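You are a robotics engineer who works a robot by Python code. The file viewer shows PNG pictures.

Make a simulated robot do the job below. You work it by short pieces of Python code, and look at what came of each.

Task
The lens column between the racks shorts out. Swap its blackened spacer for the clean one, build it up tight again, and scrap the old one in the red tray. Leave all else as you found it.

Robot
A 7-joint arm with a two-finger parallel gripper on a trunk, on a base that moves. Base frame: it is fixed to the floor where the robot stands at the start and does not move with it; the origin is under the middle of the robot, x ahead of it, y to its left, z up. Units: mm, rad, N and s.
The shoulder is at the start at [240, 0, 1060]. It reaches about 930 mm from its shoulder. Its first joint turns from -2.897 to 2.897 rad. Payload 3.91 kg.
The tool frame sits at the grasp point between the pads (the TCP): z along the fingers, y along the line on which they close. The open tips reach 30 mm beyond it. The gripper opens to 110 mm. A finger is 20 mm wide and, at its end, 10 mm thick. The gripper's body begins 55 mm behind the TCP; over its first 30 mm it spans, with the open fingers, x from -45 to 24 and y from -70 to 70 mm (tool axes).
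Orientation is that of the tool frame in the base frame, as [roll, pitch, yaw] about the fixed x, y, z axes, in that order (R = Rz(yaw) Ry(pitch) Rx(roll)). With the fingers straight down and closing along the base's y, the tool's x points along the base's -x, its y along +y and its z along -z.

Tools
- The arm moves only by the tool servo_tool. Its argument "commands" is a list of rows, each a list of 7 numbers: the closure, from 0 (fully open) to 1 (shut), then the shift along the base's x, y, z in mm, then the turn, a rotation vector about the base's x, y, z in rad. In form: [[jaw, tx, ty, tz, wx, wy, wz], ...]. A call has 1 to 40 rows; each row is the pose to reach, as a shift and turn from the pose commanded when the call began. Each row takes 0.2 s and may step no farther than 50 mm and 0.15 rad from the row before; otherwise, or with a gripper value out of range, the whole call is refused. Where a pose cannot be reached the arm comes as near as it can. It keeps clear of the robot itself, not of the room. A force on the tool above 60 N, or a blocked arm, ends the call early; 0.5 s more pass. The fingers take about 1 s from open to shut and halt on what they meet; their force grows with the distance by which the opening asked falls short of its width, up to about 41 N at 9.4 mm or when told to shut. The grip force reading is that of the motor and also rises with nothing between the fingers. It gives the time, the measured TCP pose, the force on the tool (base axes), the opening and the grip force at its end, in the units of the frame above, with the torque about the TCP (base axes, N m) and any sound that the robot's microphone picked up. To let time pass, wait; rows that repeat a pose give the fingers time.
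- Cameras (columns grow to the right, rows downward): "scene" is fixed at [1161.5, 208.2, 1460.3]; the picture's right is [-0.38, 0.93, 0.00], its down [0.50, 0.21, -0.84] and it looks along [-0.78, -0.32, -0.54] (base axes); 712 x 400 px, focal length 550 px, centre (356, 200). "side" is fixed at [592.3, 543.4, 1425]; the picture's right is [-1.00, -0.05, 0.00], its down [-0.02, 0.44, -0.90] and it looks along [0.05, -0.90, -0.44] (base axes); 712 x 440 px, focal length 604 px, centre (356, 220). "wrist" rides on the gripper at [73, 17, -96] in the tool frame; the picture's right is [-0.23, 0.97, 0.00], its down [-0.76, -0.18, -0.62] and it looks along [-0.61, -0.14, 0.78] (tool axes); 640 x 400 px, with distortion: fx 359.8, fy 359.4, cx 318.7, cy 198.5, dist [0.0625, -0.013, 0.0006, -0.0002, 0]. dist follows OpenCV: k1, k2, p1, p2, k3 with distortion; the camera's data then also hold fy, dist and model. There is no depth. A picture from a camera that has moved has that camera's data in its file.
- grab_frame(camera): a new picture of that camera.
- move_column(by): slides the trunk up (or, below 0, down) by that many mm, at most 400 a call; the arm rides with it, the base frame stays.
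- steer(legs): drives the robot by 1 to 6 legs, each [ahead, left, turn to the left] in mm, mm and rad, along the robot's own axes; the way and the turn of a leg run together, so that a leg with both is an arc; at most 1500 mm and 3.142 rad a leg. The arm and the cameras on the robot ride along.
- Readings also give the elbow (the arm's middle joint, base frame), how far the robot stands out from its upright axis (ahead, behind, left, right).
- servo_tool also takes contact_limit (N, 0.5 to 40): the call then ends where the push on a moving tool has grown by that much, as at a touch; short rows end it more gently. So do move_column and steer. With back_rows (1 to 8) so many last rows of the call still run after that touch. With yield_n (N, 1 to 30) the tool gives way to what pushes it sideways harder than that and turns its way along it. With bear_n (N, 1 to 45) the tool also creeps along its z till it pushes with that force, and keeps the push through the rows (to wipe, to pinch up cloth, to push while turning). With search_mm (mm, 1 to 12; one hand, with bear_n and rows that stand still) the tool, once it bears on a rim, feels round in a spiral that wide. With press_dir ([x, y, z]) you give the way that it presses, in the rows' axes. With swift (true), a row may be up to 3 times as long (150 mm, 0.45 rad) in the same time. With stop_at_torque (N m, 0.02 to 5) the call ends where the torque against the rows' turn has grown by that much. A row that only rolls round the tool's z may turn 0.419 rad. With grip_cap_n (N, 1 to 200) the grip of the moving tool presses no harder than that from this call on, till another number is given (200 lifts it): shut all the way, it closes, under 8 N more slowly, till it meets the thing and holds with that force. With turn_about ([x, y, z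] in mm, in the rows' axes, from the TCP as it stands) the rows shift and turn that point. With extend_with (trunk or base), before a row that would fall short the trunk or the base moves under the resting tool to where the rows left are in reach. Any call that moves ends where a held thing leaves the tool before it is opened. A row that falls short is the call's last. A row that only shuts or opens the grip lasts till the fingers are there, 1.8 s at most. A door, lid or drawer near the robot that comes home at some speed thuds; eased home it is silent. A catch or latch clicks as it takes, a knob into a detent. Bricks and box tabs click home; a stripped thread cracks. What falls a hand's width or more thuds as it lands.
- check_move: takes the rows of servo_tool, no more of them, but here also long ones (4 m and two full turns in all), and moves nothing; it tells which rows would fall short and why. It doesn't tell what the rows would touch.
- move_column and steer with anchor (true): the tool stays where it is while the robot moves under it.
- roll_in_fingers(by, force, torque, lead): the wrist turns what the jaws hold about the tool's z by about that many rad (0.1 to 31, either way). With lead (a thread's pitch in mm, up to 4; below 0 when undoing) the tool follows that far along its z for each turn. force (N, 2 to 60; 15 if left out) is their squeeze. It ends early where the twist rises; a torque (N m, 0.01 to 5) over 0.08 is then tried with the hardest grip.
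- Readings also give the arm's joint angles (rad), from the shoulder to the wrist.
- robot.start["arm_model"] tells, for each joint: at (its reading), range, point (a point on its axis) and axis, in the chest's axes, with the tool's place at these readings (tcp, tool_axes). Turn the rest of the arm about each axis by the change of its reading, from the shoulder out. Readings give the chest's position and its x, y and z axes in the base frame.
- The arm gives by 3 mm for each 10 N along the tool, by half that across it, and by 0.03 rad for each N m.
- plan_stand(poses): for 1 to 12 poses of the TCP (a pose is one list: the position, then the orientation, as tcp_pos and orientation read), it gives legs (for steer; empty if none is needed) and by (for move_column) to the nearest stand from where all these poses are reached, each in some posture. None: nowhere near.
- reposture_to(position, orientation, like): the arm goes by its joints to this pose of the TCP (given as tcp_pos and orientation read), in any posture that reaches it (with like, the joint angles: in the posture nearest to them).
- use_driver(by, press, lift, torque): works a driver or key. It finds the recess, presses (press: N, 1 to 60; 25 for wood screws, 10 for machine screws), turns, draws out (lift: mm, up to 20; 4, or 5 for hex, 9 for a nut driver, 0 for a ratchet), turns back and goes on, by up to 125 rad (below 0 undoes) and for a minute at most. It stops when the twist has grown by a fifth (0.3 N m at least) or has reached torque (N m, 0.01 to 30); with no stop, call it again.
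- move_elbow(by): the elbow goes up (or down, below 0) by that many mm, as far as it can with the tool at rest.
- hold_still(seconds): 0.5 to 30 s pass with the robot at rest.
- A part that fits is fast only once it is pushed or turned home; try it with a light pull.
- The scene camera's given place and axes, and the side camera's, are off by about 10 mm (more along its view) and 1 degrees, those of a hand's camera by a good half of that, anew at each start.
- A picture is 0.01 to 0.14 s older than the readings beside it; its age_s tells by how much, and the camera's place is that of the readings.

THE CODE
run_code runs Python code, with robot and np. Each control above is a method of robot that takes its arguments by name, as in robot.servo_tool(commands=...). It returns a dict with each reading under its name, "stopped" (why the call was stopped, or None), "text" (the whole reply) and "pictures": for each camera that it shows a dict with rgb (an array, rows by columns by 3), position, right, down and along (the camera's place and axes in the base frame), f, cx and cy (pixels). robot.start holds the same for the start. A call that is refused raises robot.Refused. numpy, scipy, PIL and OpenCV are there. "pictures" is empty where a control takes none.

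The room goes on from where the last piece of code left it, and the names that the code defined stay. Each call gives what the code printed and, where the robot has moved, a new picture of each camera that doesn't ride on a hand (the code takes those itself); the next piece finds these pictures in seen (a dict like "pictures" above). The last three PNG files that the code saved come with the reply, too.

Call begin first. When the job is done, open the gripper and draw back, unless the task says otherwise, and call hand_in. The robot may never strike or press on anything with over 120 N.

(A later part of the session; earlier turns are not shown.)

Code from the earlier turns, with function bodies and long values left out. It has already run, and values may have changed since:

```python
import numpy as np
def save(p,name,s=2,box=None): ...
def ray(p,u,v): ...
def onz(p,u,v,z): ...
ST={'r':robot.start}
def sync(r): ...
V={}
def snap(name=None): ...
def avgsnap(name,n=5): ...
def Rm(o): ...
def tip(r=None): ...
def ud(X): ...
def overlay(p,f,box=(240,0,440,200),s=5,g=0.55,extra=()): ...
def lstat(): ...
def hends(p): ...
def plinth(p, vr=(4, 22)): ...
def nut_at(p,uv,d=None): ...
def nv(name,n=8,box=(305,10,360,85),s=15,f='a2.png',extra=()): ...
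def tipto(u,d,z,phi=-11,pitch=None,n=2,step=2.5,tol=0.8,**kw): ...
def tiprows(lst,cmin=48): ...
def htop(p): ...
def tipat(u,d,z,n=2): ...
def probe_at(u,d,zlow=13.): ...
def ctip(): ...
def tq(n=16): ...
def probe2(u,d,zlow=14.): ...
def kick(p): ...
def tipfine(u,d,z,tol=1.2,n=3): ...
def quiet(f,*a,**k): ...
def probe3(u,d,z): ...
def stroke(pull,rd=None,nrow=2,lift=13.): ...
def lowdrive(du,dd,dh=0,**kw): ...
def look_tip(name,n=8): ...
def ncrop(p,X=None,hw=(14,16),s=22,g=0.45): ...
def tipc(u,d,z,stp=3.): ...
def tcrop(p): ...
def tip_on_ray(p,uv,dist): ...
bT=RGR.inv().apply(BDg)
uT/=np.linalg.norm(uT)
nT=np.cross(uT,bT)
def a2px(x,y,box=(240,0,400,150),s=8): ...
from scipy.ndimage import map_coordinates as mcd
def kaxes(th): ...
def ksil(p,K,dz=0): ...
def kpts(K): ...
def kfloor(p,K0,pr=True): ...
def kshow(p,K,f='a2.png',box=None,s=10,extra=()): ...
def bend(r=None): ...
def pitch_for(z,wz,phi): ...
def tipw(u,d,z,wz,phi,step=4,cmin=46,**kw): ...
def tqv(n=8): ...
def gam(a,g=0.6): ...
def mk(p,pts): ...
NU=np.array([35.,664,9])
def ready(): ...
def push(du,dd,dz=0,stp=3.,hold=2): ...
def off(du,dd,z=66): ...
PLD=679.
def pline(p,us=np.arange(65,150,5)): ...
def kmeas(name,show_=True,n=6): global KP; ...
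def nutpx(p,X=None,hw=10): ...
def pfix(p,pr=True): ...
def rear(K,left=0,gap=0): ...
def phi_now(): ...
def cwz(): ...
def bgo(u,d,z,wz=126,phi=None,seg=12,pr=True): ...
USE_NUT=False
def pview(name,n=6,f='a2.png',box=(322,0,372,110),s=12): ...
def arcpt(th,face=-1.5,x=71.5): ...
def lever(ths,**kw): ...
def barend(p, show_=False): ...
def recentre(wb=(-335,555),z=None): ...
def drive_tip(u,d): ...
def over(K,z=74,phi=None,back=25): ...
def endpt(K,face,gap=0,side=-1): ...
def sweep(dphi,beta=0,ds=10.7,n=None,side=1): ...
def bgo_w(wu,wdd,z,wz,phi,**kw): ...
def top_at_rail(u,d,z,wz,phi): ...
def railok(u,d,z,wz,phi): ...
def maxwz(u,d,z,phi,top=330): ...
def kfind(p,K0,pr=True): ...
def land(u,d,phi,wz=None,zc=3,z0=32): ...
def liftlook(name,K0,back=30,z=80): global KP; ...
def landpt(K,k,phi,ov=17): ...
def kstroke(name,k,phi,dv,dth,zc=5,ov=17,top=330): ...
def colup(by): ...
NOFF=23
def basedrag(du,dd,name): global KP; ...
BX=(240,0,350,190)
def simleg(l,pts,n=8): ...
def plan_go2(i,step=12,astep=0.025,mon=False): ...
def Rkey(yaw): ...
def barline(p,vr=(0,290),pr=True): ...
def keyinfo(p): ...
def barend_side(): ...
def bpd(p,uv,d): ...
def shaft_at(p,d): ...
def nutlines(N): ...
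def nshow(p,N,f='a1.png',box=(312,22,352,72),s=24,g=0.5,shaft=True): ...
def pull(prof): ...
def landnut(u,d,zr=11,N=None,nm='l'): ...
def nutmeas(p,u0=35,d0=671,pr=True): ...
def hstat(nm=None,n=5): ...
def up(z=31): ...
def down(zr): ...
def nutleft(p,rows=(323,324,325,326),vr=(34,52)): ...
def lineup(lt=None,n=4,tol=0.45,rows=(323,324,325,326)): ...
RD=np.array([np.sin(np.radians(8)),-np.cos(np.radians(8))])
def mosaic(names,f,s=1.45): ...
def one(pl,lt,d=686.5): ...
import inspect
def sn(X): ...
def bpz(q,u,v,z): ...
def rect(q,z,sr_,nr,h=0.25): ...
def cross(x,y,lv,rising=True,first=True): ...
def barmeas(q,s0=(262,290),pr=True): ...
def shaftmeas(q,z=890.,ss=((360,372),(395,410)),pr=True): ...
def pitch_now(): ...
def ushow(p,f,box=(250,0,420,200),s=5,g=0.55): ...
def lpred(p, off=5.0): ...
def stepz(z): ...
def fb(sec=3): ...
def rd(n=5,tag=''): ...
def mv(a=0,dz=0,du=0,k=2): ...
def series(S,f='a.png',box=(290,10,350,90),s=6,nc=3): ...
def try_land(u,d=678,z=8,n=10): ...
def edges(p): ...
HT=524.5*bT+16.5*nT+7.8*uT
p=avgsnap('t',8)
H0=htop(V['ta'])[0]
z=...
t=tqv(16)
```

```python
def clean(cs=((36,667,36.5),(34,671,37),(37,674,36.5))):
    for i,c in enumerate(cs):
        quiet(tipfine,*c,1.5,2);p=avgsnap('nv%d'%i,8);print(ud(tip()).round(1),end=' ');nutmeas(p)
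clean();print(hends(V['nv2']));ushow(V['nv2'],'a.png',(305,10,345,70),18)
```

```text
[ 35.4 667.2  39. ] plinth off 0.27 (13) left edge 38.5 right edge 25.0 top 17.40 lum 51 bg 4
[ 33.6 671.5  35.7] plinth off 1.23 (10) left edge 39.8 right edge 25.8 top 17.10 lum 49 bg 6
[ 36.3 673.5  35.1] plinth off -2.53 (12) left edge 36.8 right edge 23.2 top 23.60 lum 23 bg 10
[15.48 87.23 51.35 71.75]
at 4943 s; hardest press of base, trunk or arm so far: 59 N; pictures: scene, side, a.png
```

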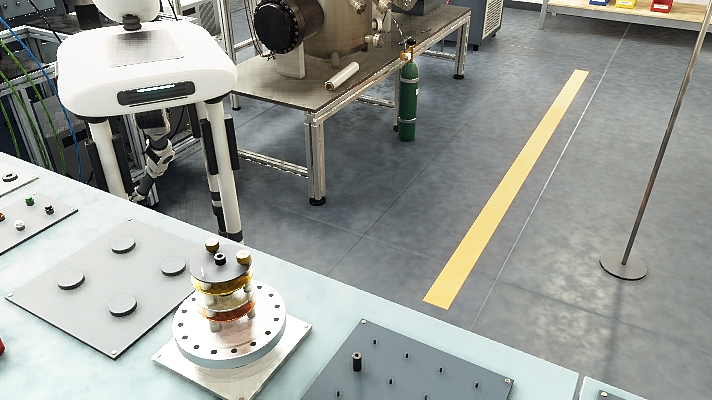

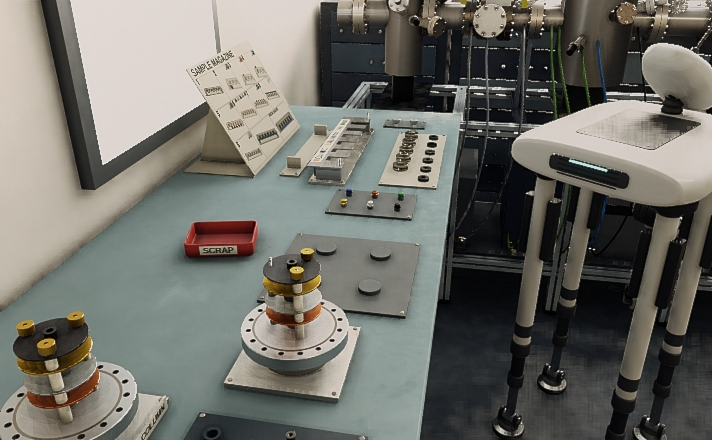

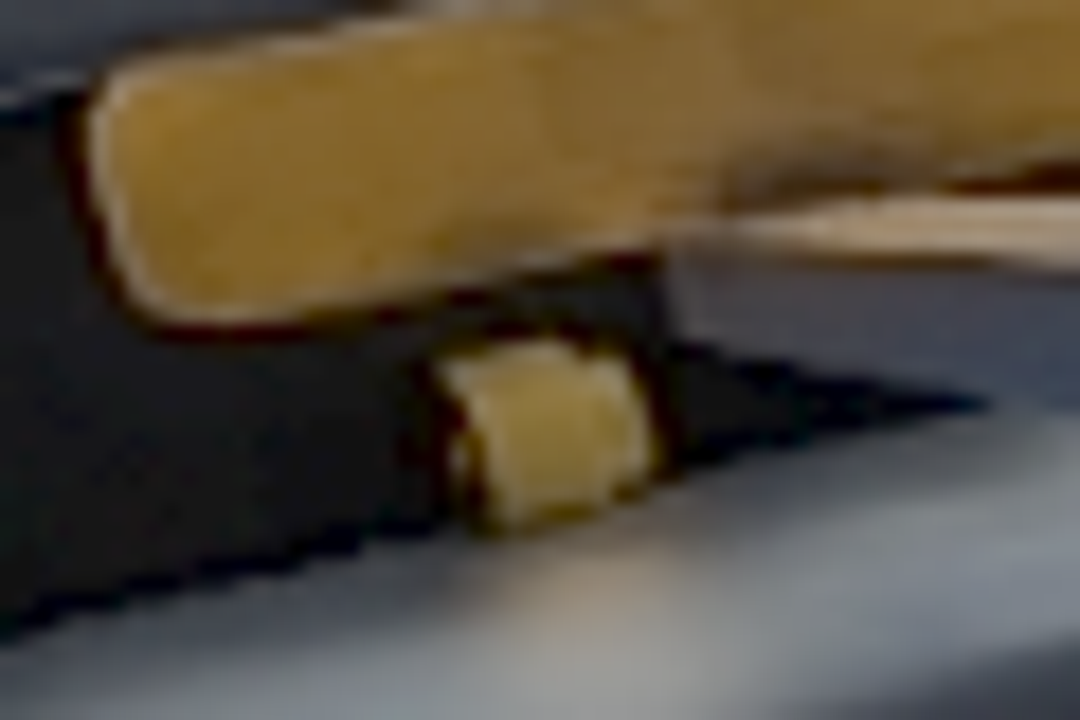

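```python
def landit(u=33.5,d=680,zt=11.5,chk_=True):
    t=quiet(tipfine,u,d,30,1.3,3);ha=htop(avgsnap('ta',6))[0]
    mv(0,zt+2-ctip()[2],k=5)
    for i in range(4):
        if ud(tip())[2]<zt: break
        mv(0,-2)
    T=tqv(12)[0]-0.473;dh=htop(avgsnap('t',6))[0]-ha;print('landed',ud(tip()).round(1),'cmd',ctip().round(1),'dT %.3f dh %.2f'%(T,dh),hends(V['t'])[2:]);return T<-0.016
def flick(prof,n=8,rd_=None):
    rd_=RD if rd_ is None else rd_
    L_=[(*(rd_*a),z_) for a,z_ in prof];c0=ST['r']['clock'];quiet(tiprows,L_,cmin=44);print(ud(tip()).round(1),'took %.2f'%(ST['r']['clock']-c0))
    S=[snap(),snap()]
    for i in range(n-2):
        r=robot.hold_still(seconds=0.5);ST['r']=r;S.append(snap())
    print('key',hends(avgsnap('t',5)));return S
if landit():
    SER=flick([(30,12),(48,23)],9);series(SER,box=(295,10,345,70),s=8)
```

```text
landed [ 31.8 678.6  10.5] cmd [ 31.7 678.5   9.5] dT -0.003 dh -0.01 [51.23 71.65]
at 4955 s; hardest press of base, trunk or arm so far: 59 N; pictures: scene, side
```

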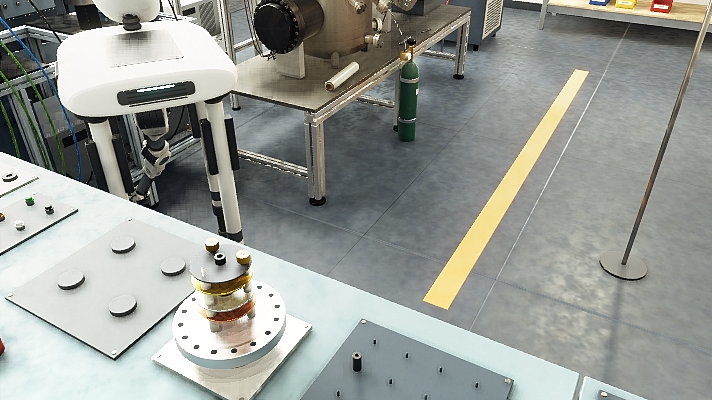

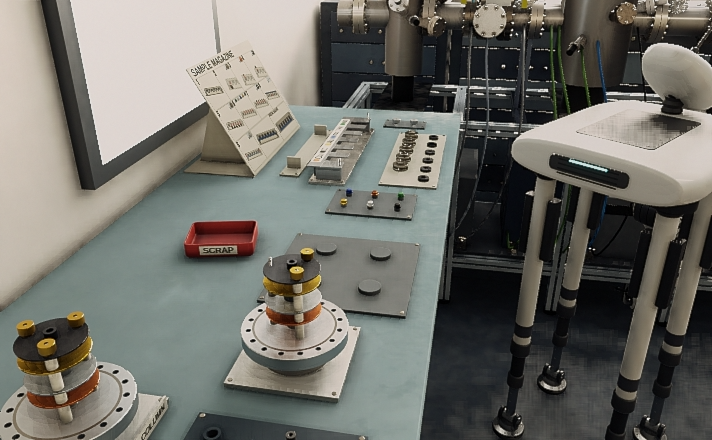

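```python
quiet(up,30)
ok=landit(37,680)
mv(0,-5,k=3);print(ud(tip()).round(1),tqv(10));p=avgsnap('d0',8);ushow(p,'a.png',(330,10,368,60),20)
```

```text
landed [ 37.3 680.4  10.4] cmd [ 37.9 680.6   9.5] dT -0.033 dh 0.28 [51.41 72.34]
[ 37.5 679.9   5.7] [ 0.432 -0.006  0.326]
at 4975 s; hardest press of base, trunk or arm so far: 59 N; pictures: scene, side, a.png
```

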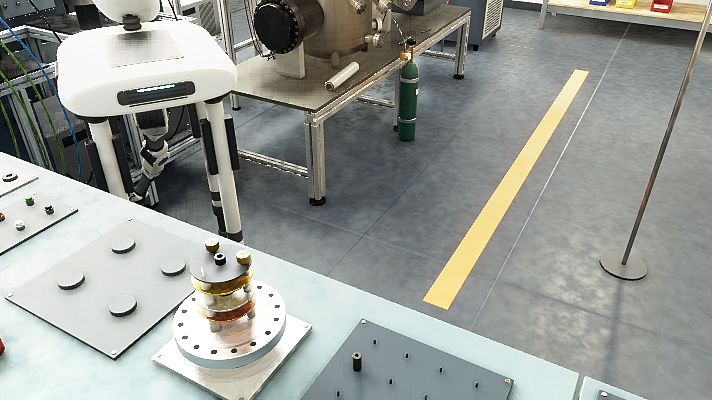

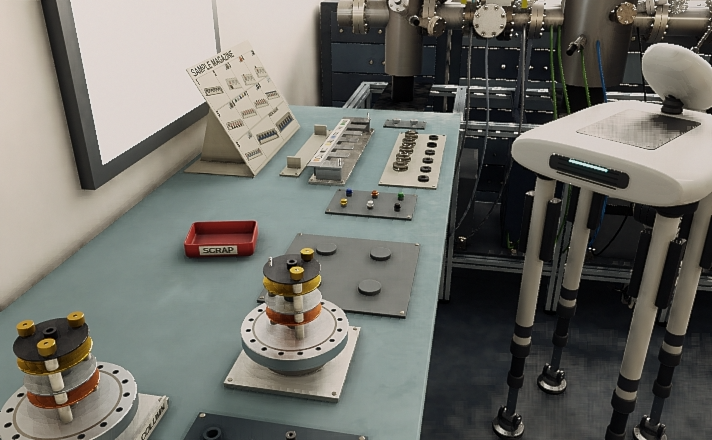

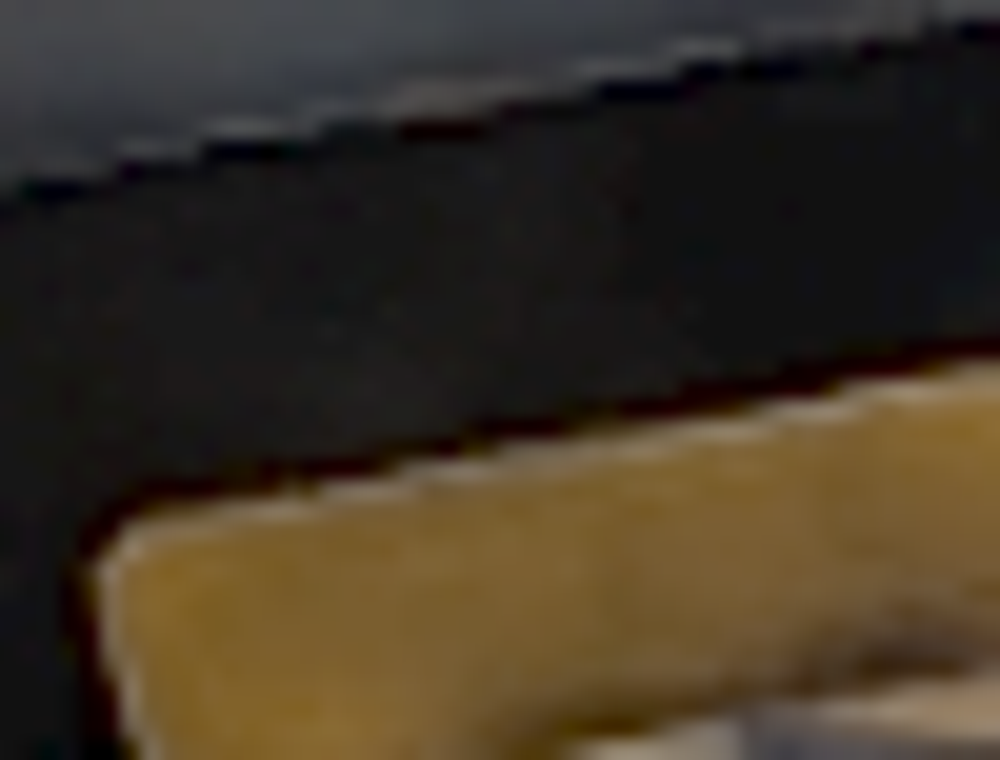

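```python
quiet(up,30)
ok=landit(43,680)
mv(0,-5,k=3);print(ud(tip()).round(1),tqv(10));p=avgsnap('d1',8);ushow(p,'a.png',(330,10,368,60),20);lstat()
```

```text
landed [ 43.4 680.1  10.6] cmd [ 42.3 681.2   9.5] dT -0.037 dh 0.45 [51.33 72.14]
[ 44.1 681.2   1.2] [ 0.449 -0.006  0.279]
q [ 0.12  0.77 -2.13  0.58 -1.56 -0.76 -1.64] h 690.9 clr 49 base [ 399. -628.] el [ 113. -247.  419.] wr [107.2 -33.1 125.7] phi -9.56 pitch -10.46 tip [ 42.8 681.2   1.4]
at 4995 s; hardest press of base, trunk or arm so far: 59 N; pictures: scene, side, a.png
```

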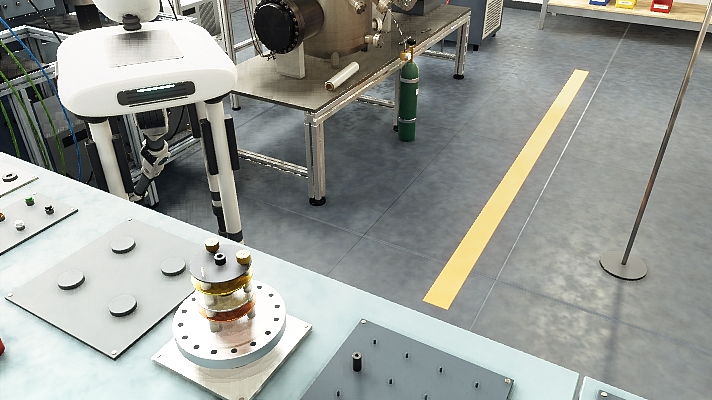

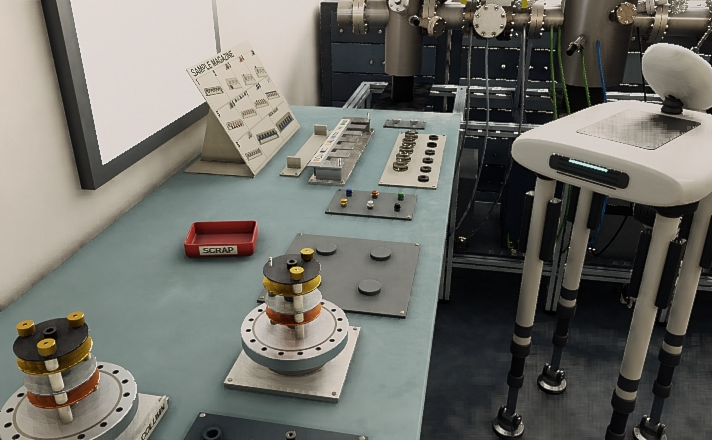

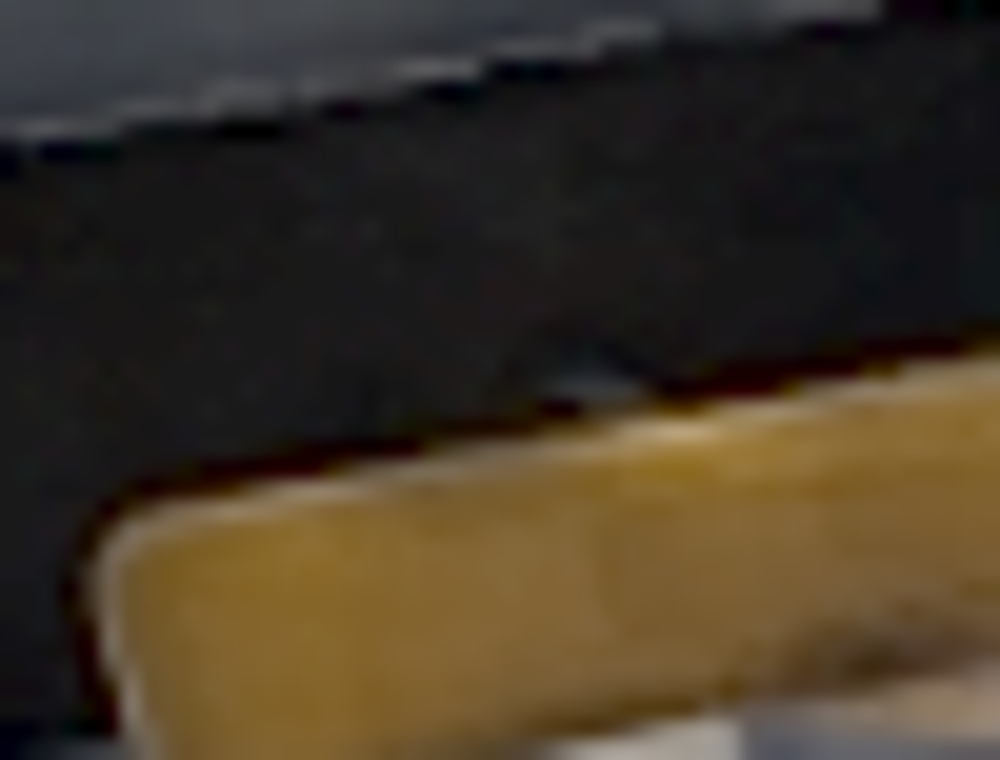

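```python
pa=V['ta'];ushow(pa,'a.png',(310,20,350,70),20)
def legedge(p):
    g=p['rgb'].astype(float).mean(2);out=[]
    for u in range(352,362):
        vs=np.arange(60,100,0.1);y=mcd(g,[vs,np.full(len(vs),float(u))],order=1);k=np.nonzero(y>(y[:60].mean()+14))[0];out.append(vs[k[0]]+0.276*(u-338))
    return np.round(out,1)
print(nutleft(pa,(322,323,324,325),(34,56)),legedge(pa),legedge(V['d1']),ud(pa['tcp']+Rm(pa['ori']).apply(HT)))
for k in('s0','s9'): print(k,legedge(V[k]))
```

```text
[36.08 36.26 35.84 35.81] [73.9 88.  87.4 87.6 87.9 88.  88.2 88.  88.  88. ] [76.1 80.9 86.9 87.  87.1 87.1 87.3 87.3 87.6 87.6] [ 42.78953768 680.81994846  32.79862512]
s0 [75.2 80.4 81.  81.1 81.3 81.4 81.2 81.3 81.5 81.6]
s9 [77.5 77.3 77.5 77.7 77.7 77.6 77.8 78.1 78.3 77.9]
at 4995 s; hardest press of base, trunk or arm so far: 59 N; pictures: a.png
```

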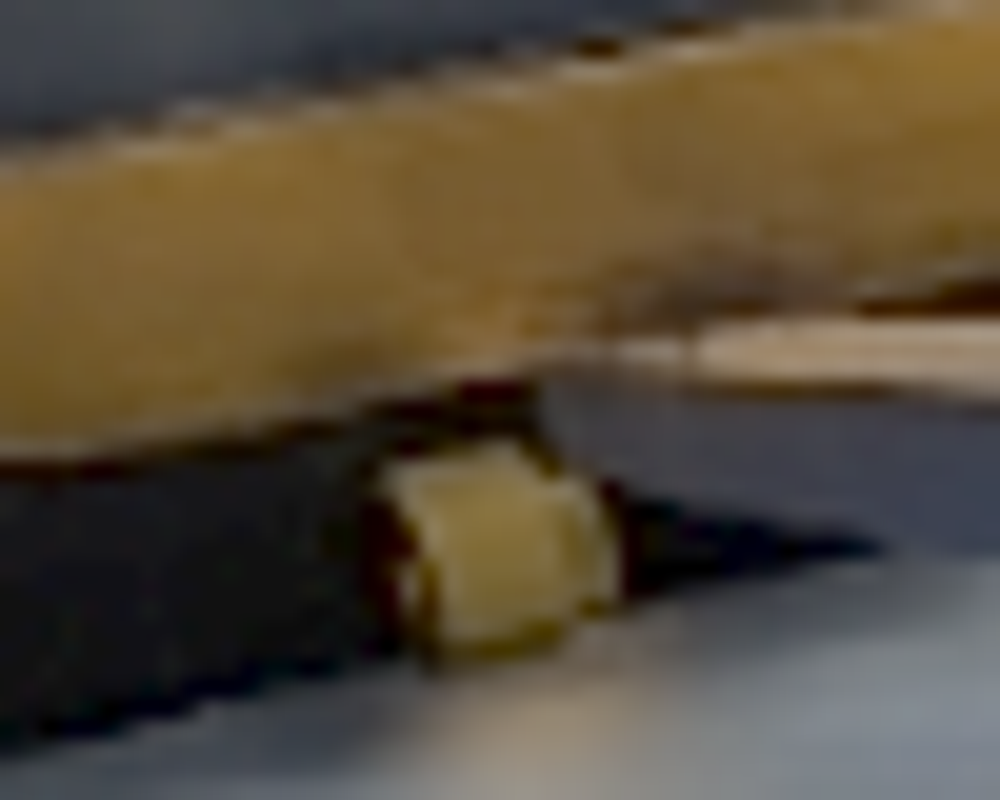

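```python
HT=524.5*bT+5*nT+12*uT   # refit: key nearly straight again, contact height 18.3
RD=np.array([0.08,-0.997])
quiet(up,33);print(ud(tip()))
def tipline(p):
    a=p['rgb'].astype(float);Y=a[...,0]-a[...,2];g=a[...,2];best=[]
    for v in range(24,56):
        us=np.arange(340,352,0.1);y=mcd(Y,[np.full(len(us),float(v)),us],order=1);k=np.nonzero(y>25)[0];e=us[k.max()]
        uu=np.arange(e+1.2,e+5,0.25);b=mcd(g,[np.full(len(uu),float(v)),uu],order=1);best.append((v,b.max(),uu[b.argmax()]))
    best=np.array(best);w=np.clip(best[:,1]-np.median(best[:,1])-3,0,None)
    return None if w.sum()==0 else (round((w*best[:,0]).sum()/w.sum(),1),round((w*best[:,2]).sum()/w.sum(),1),round(w.max(),1))
print(tipline(V['d1']),tipline(V['s0']))
ok=landit(37.5,678.5,zt=15.5);print(nutleft(V['ta'],(322,323,324,325),(34,56)),legedge(V['ta']))
mv(0,-7,k=3);print(ud(tip()).round(1),tqv(10));p=avgsnap('d2',8);ushow(p,'a.png',(330,10,368,60),20);print(tipline(p),legedge(p))
```

```text
[ 32.85015121 680.12973957  31.18441083]
(np.float64(39.5), np.float64(348.1), np.float64(9.1)) (np.float64(33.8), np.float64(347.1), np.float64(19.3))
landed [ 36.5 679.9  12.7] cmd [ 35.3 679.7  15.5] dT -0.030 dh 0.43 [51.19 71.16]
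[43.68 40.46 40.64 40.31] [81.2 90.7 64.4 67.7 71.8 91.9 92.1 91.5 92.  92.1]
[ 38.1 680.1   9. ] [ 0.435 -0.003  0.146]
(np.float64(38.4), np.float64(346.9), np.float64(3.6)) [75.8 81.6 90.8 90.9 91.1 91.  91.  91.2 91.4 91.4]
at 5014 s; hardest press of base, trunk or arm so far: 59 N; pictures: scene, side, a.png
```

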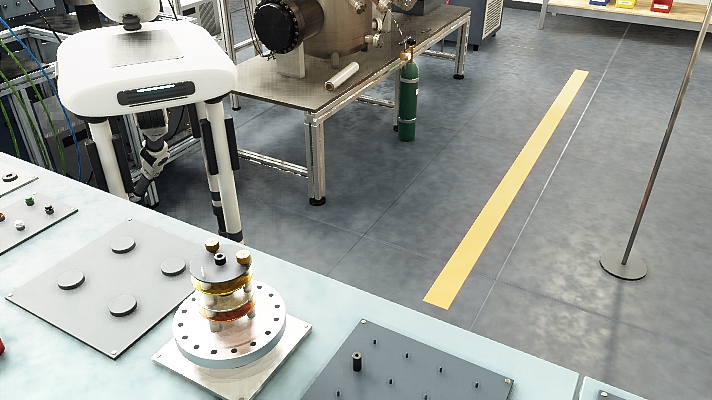

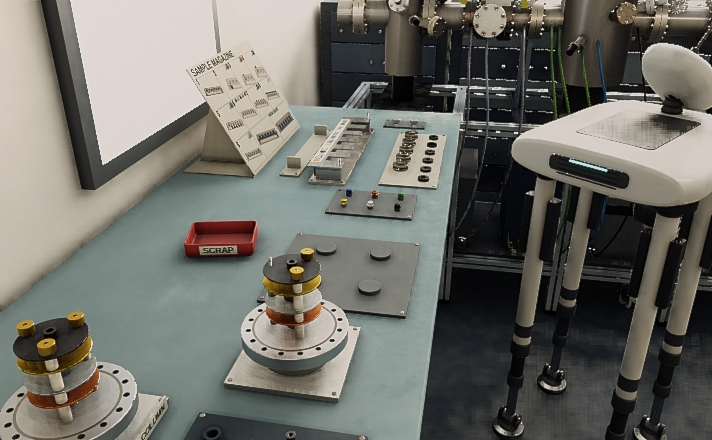

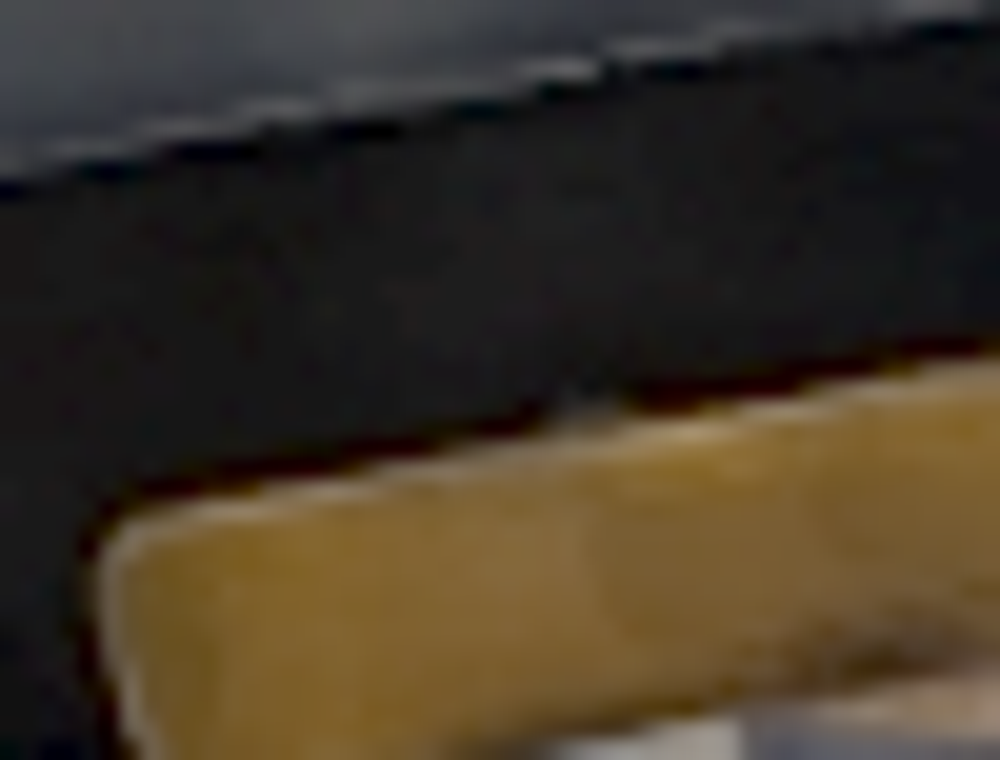

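```python
for i in range(5):
    mv(0,2);z=ud(tip())[2];print(ctip().round(1),ud(tip()).round(1))
    if z>10.8: break
T=tqv(12)[0]-0.473;print('dT',T)
if T<-0.016:
    k=(18.5-z)/14
    SER=flick([(30,30*k),(48,38-z)],9);series(SER,box=(295,10,345,70),s=8)
```

```text
[ 35.3 679.7  10.5] [ 38.  680.    8.6]
[ 35.3 679.7  12.5] [ 38.1 679.    9.9]
[ 35.3 679.7  14.5] [ 38.  678.9  10. ]
[ 35.3 679.7  16.5] [ 37.6 679.4  17.4]
dT -0.030999999999999972
[ 40.2 632.1  39.6] took 1.60
key [20.64 86.68 53.66 66.04]
at 5029 s; hardest press of base, trunk or arm so far: 59 N; pictures: scene, side, a.png
```

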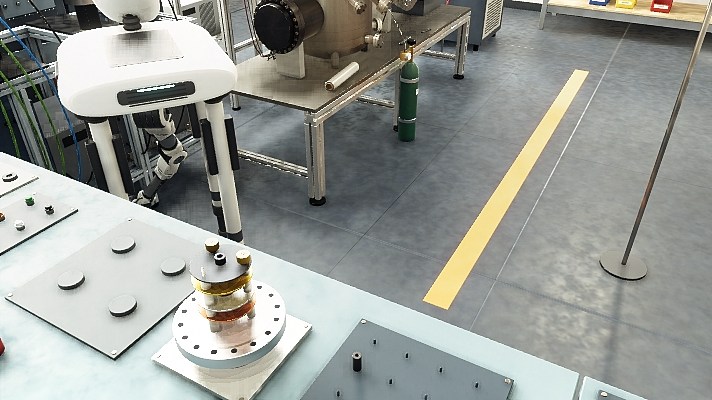

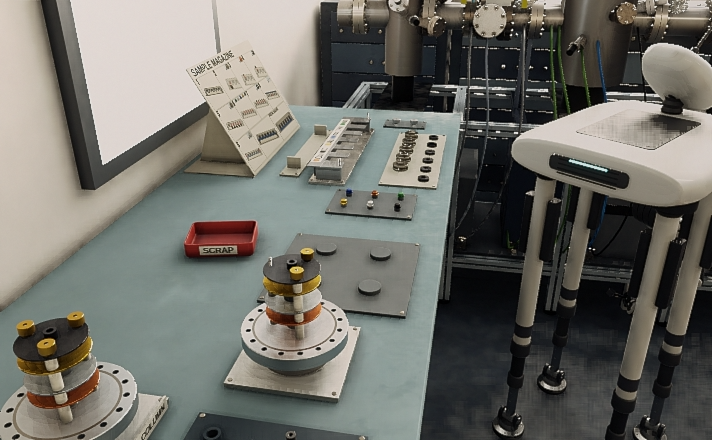

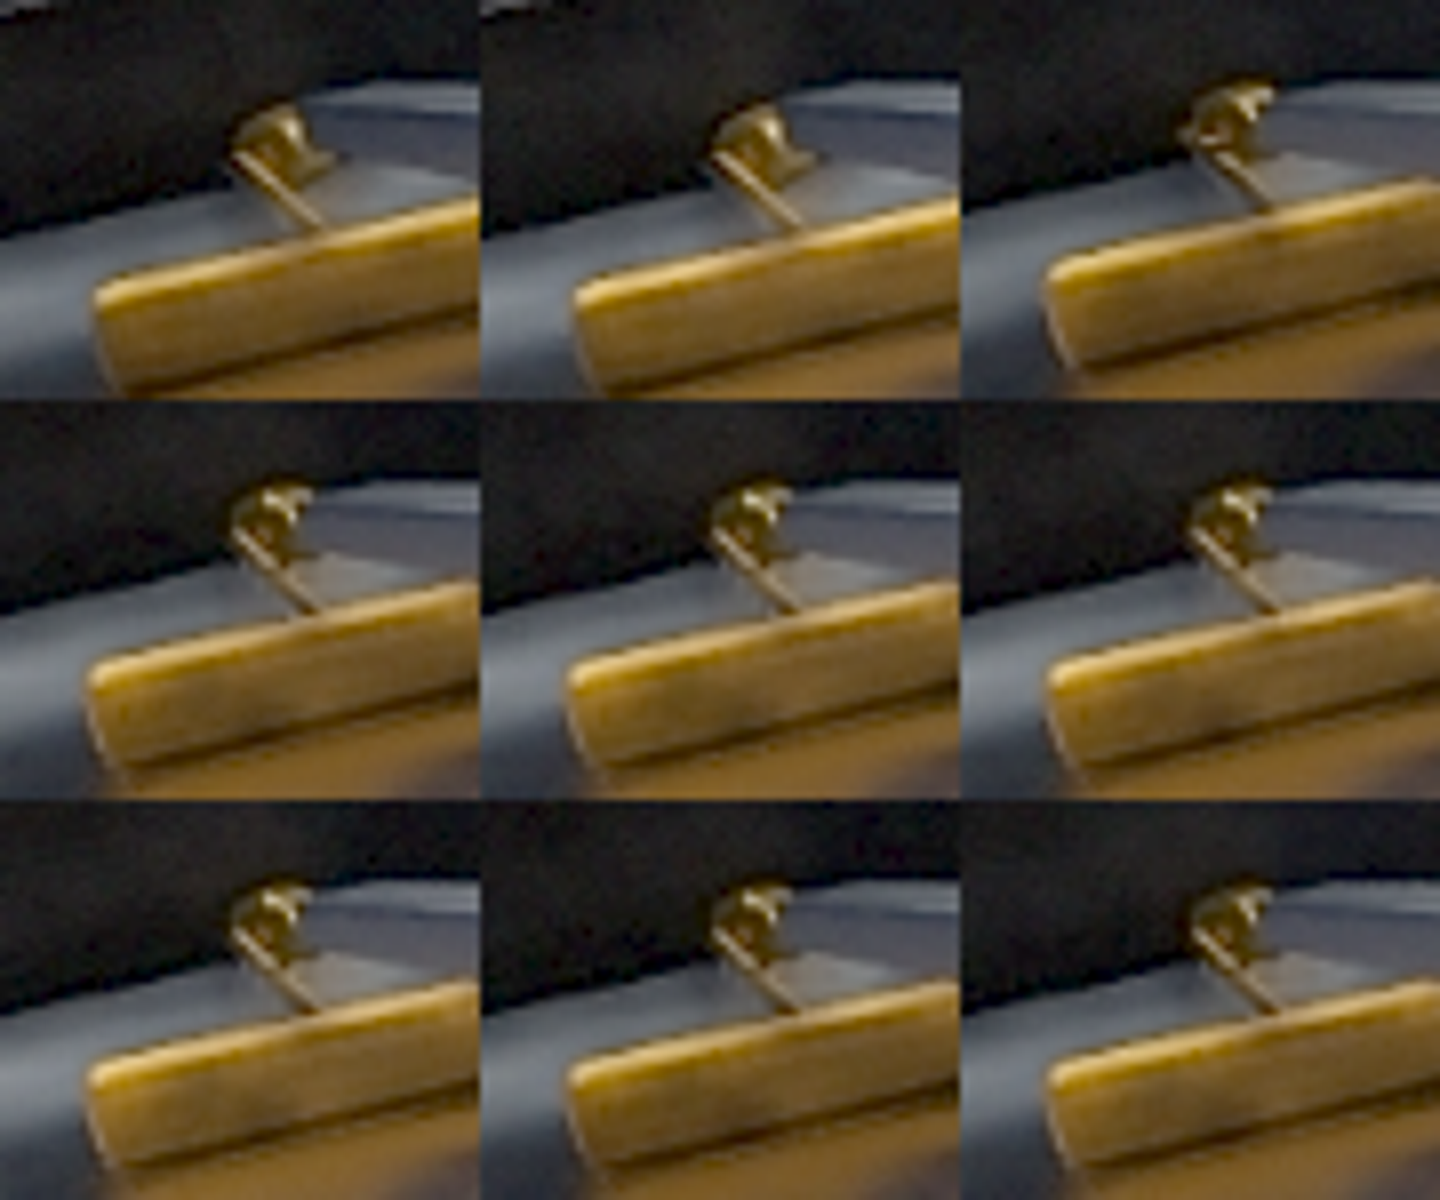

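```python
HT=HE=411.3*bT-1.4*nT-1.5*uT
print(tqv(4));sync(ST['r']);lstat()
t=ud(tip());r=tipw(t[0]-12,t[1]+20,62,127,-9.6,step=3)
p=avgsnap('f0',12);ushow(p,'a.png',(280,5,345,100),12);ushow(p,'b.png',(260,0,400,190),6)
```

```text
[ 0.246  0.003 -0.181]
q [ 0.39  0.76 -2.22  0.88 -1.57 -0.81 -1.84] h 691.0 clr 44 base [ 399. -628.] el [  69. -294.  416.] wr [116.8 -86.1 125.5] phi -9.53 pitch -8.23 tip [ 53.1 517.8  36.4]
q [ 0.33  0.78 -2.19  0.81 -1.59 -0.83 -1.78] h 691.0 clr 49 base [ 399. -628.] el [  75. -280.  420.] wr [105.1 -67.7 127.8] phi -9.56 pitch -6.00 tip [ 40.6 539.1  62. ]
at 5033 s; hardest press of base, trunk or arm so far: 59 N; pictures: scene, side, a.png, b.png
```

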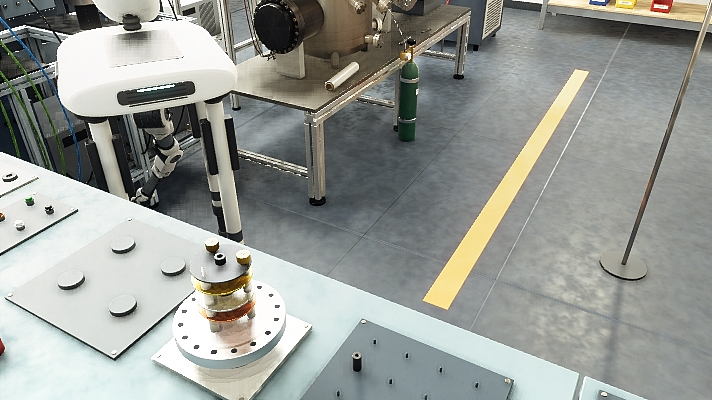

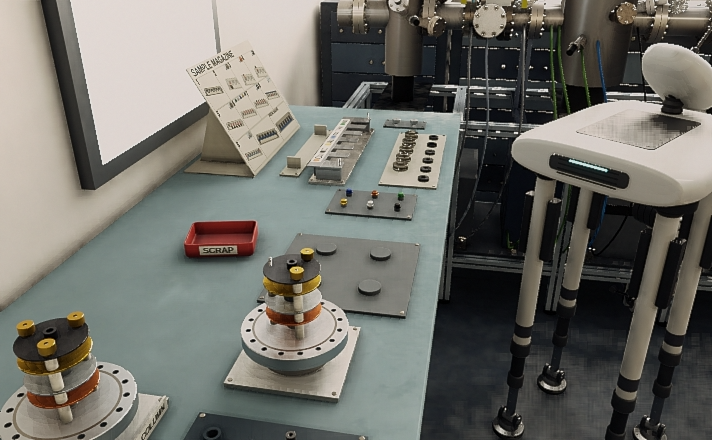

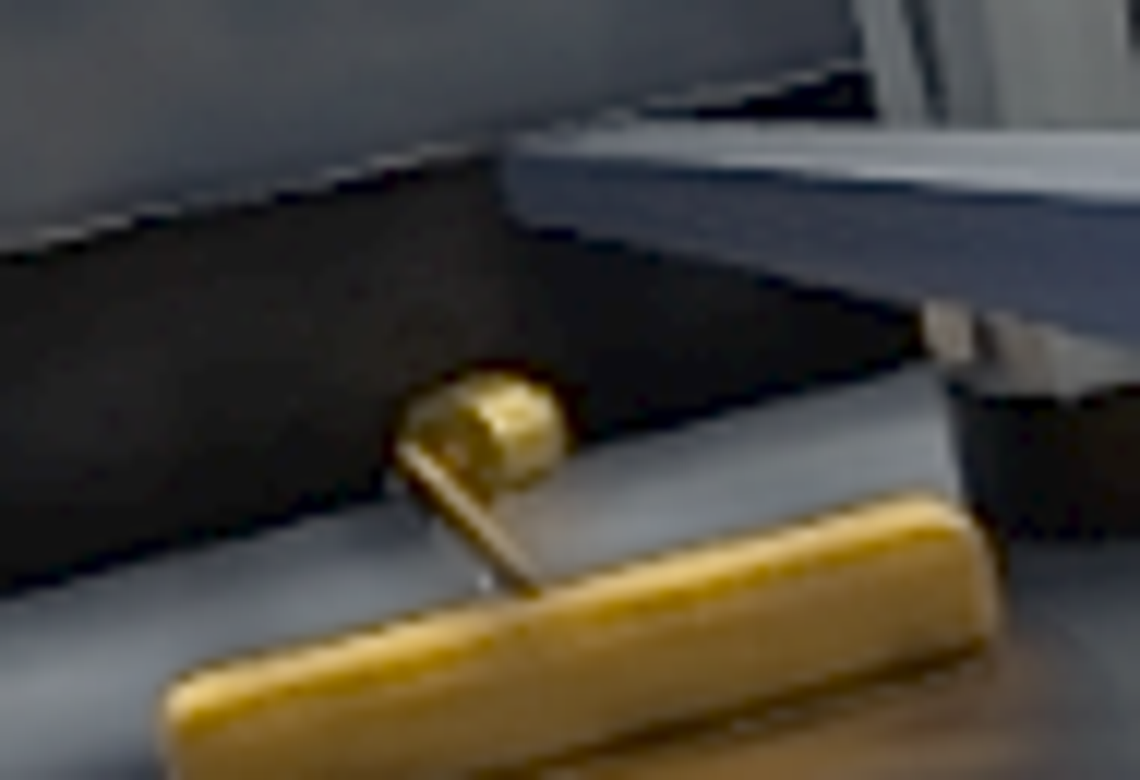

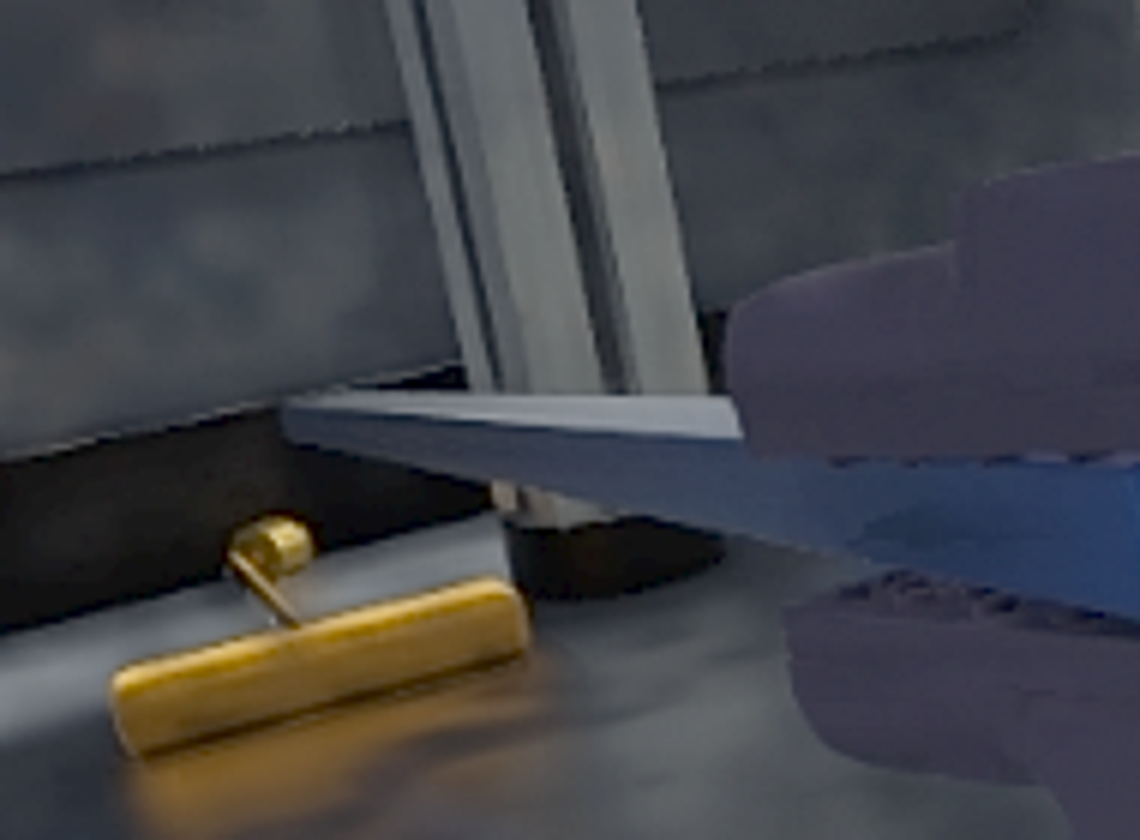

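```python
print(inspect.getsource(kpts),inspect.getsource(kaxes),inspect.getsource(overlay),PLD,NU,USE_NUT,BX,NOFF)
KP=np.array([48,540,-3.]);p=kmeas('f1',n=10)
def px2ud(p,u,v,z):
    o,d=ray(p,u,v);return ud(o+d*(z-o[2])/d[2]).round(1)
def ush2px(x,y,box,s): return box[2]-(y+0.5)/s-0.5,box[1]+(x+0.5)/s-0.5
q=pfix(V['f0']);print('nut',px2ud(q,*ush2px(478,432,(280,5,345,100),12),9),'key tip',px2ud(q,*ush2px(405,460,(280,5,345,100),12),8),'camera',ud(q['position']))
S=seen['scene']
for n,uv in dict(frame_leg=(153,204),table_left=(218,172),table_near=(317,204),table_far=(458,77),cyl=(407,140),stand=(622,265)).items(): X=onz(S,*uv,0);print(n,X,ud(X).round(0))
save(S,'b.png',4,(0,0,480,230))
```

```text
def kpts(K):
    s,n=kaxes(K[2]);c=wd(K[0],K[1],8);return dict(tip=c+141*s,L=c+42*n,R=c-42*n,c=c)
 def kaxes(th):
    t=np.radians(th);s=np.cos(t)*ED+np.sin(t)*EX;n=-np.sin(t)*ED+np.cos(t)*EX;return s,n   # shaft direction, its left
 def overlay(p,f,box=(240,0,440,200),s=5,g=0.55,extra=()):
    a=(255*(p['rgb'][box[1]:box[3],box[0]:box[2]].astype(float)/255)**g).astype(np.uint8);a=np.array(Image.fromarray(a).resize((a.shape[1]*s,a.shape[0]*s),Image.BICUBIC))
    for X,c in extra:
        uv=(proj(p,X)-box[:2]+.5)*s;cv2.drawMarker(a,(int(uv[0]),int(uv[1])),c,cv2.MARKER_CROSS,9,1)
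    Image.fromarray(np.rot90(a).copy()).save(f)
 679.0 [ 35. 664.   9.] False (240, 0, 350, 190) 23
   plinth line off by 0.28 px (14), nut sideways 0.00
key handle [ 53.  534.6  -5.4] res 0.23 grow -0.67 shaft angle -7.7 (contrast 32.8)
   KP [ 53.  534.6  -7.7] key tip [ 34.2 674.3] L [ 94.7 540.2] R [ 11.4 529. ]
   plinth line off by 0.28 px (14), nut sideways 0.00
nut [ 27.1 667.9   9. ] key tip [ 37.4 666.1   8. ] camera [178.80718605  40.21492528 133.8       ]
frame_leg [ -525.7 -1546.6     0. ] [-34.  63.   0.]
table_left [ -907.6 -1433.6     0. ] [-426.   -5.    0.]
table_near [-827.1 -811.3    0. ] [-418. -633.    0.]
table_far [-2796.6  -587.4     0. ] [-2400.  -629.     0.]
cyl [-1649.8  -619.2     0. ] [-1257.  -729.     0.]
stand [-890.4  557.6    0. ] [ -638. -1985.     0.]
at 5033 s; hardest press of base, trunk or arm so far: 59 N; pictures: a2.png, b.png
```

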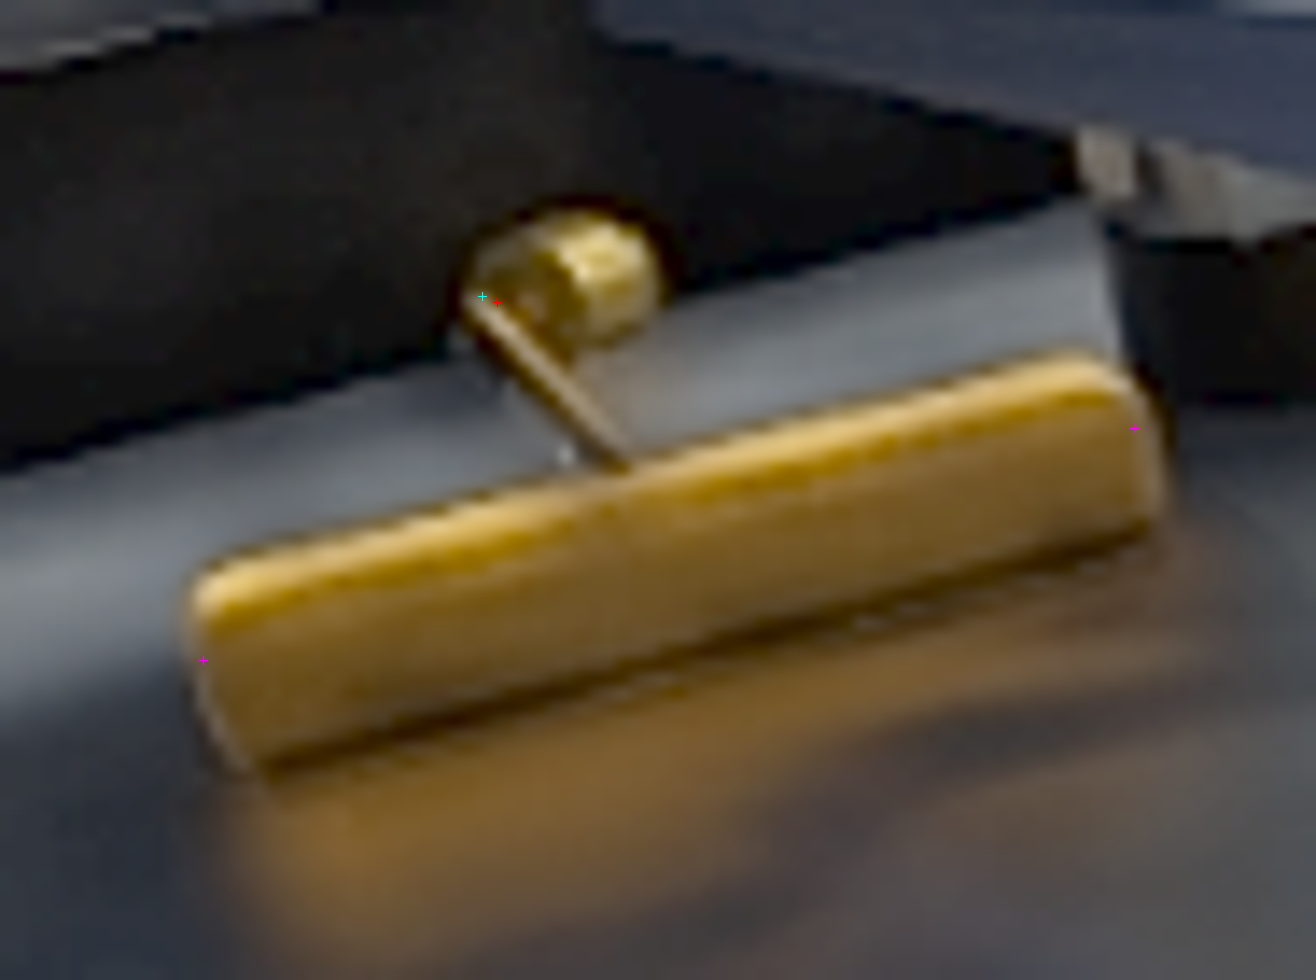

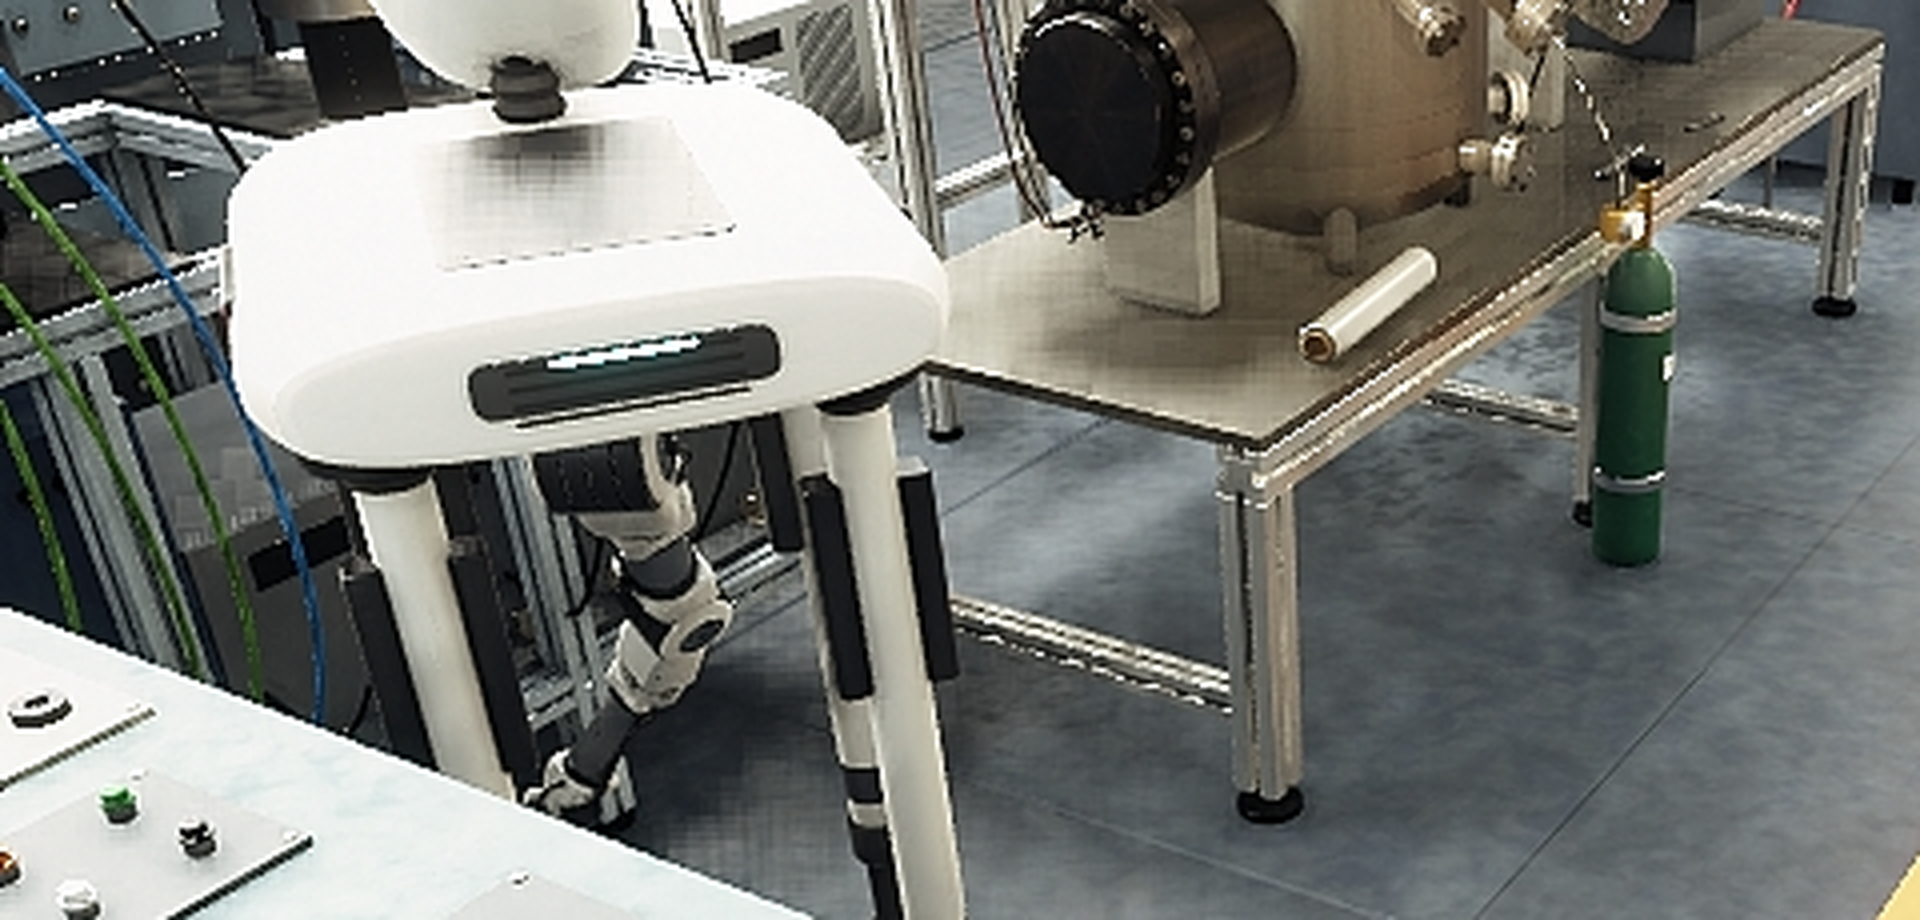

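```python
bgo(40,530,60,130,-9.6);bgo(-22,512,42,130,-15.5)
p=avgsnap('pu0',12);ushow(p,'a.png',(290,0,400,170),7);ushow(p,'b.png',(315,70,375,140),16)
```

```text
min clr 49
q [ 0.37  0.78 -2.21  0.85 -1.59 -0.83 -1.8 ] h 691.0 clr 49 base [ 399. -628.] el [  68. -287.  421.] wr [103.5 -77.3 130.1] phi -9.40 pitch -6.14 tip [ 40.7 529.6  63.2]
min clr 44
q [ 0.42  0.76 -2.19  0.88 -1.49 -0.82 -1.9 ] h 691.3 clr 45 base [ 399. -628.] el [  65. -299.  417.] wr [105.1 -83.9 129.6] phi -15.57 pitch -7.81 tip [-21.9 510.6  44.8]
at 5041 s; hardest press of base, trunk or arm so far: 59 N; pictures: scene, side, a.png, b.png
```

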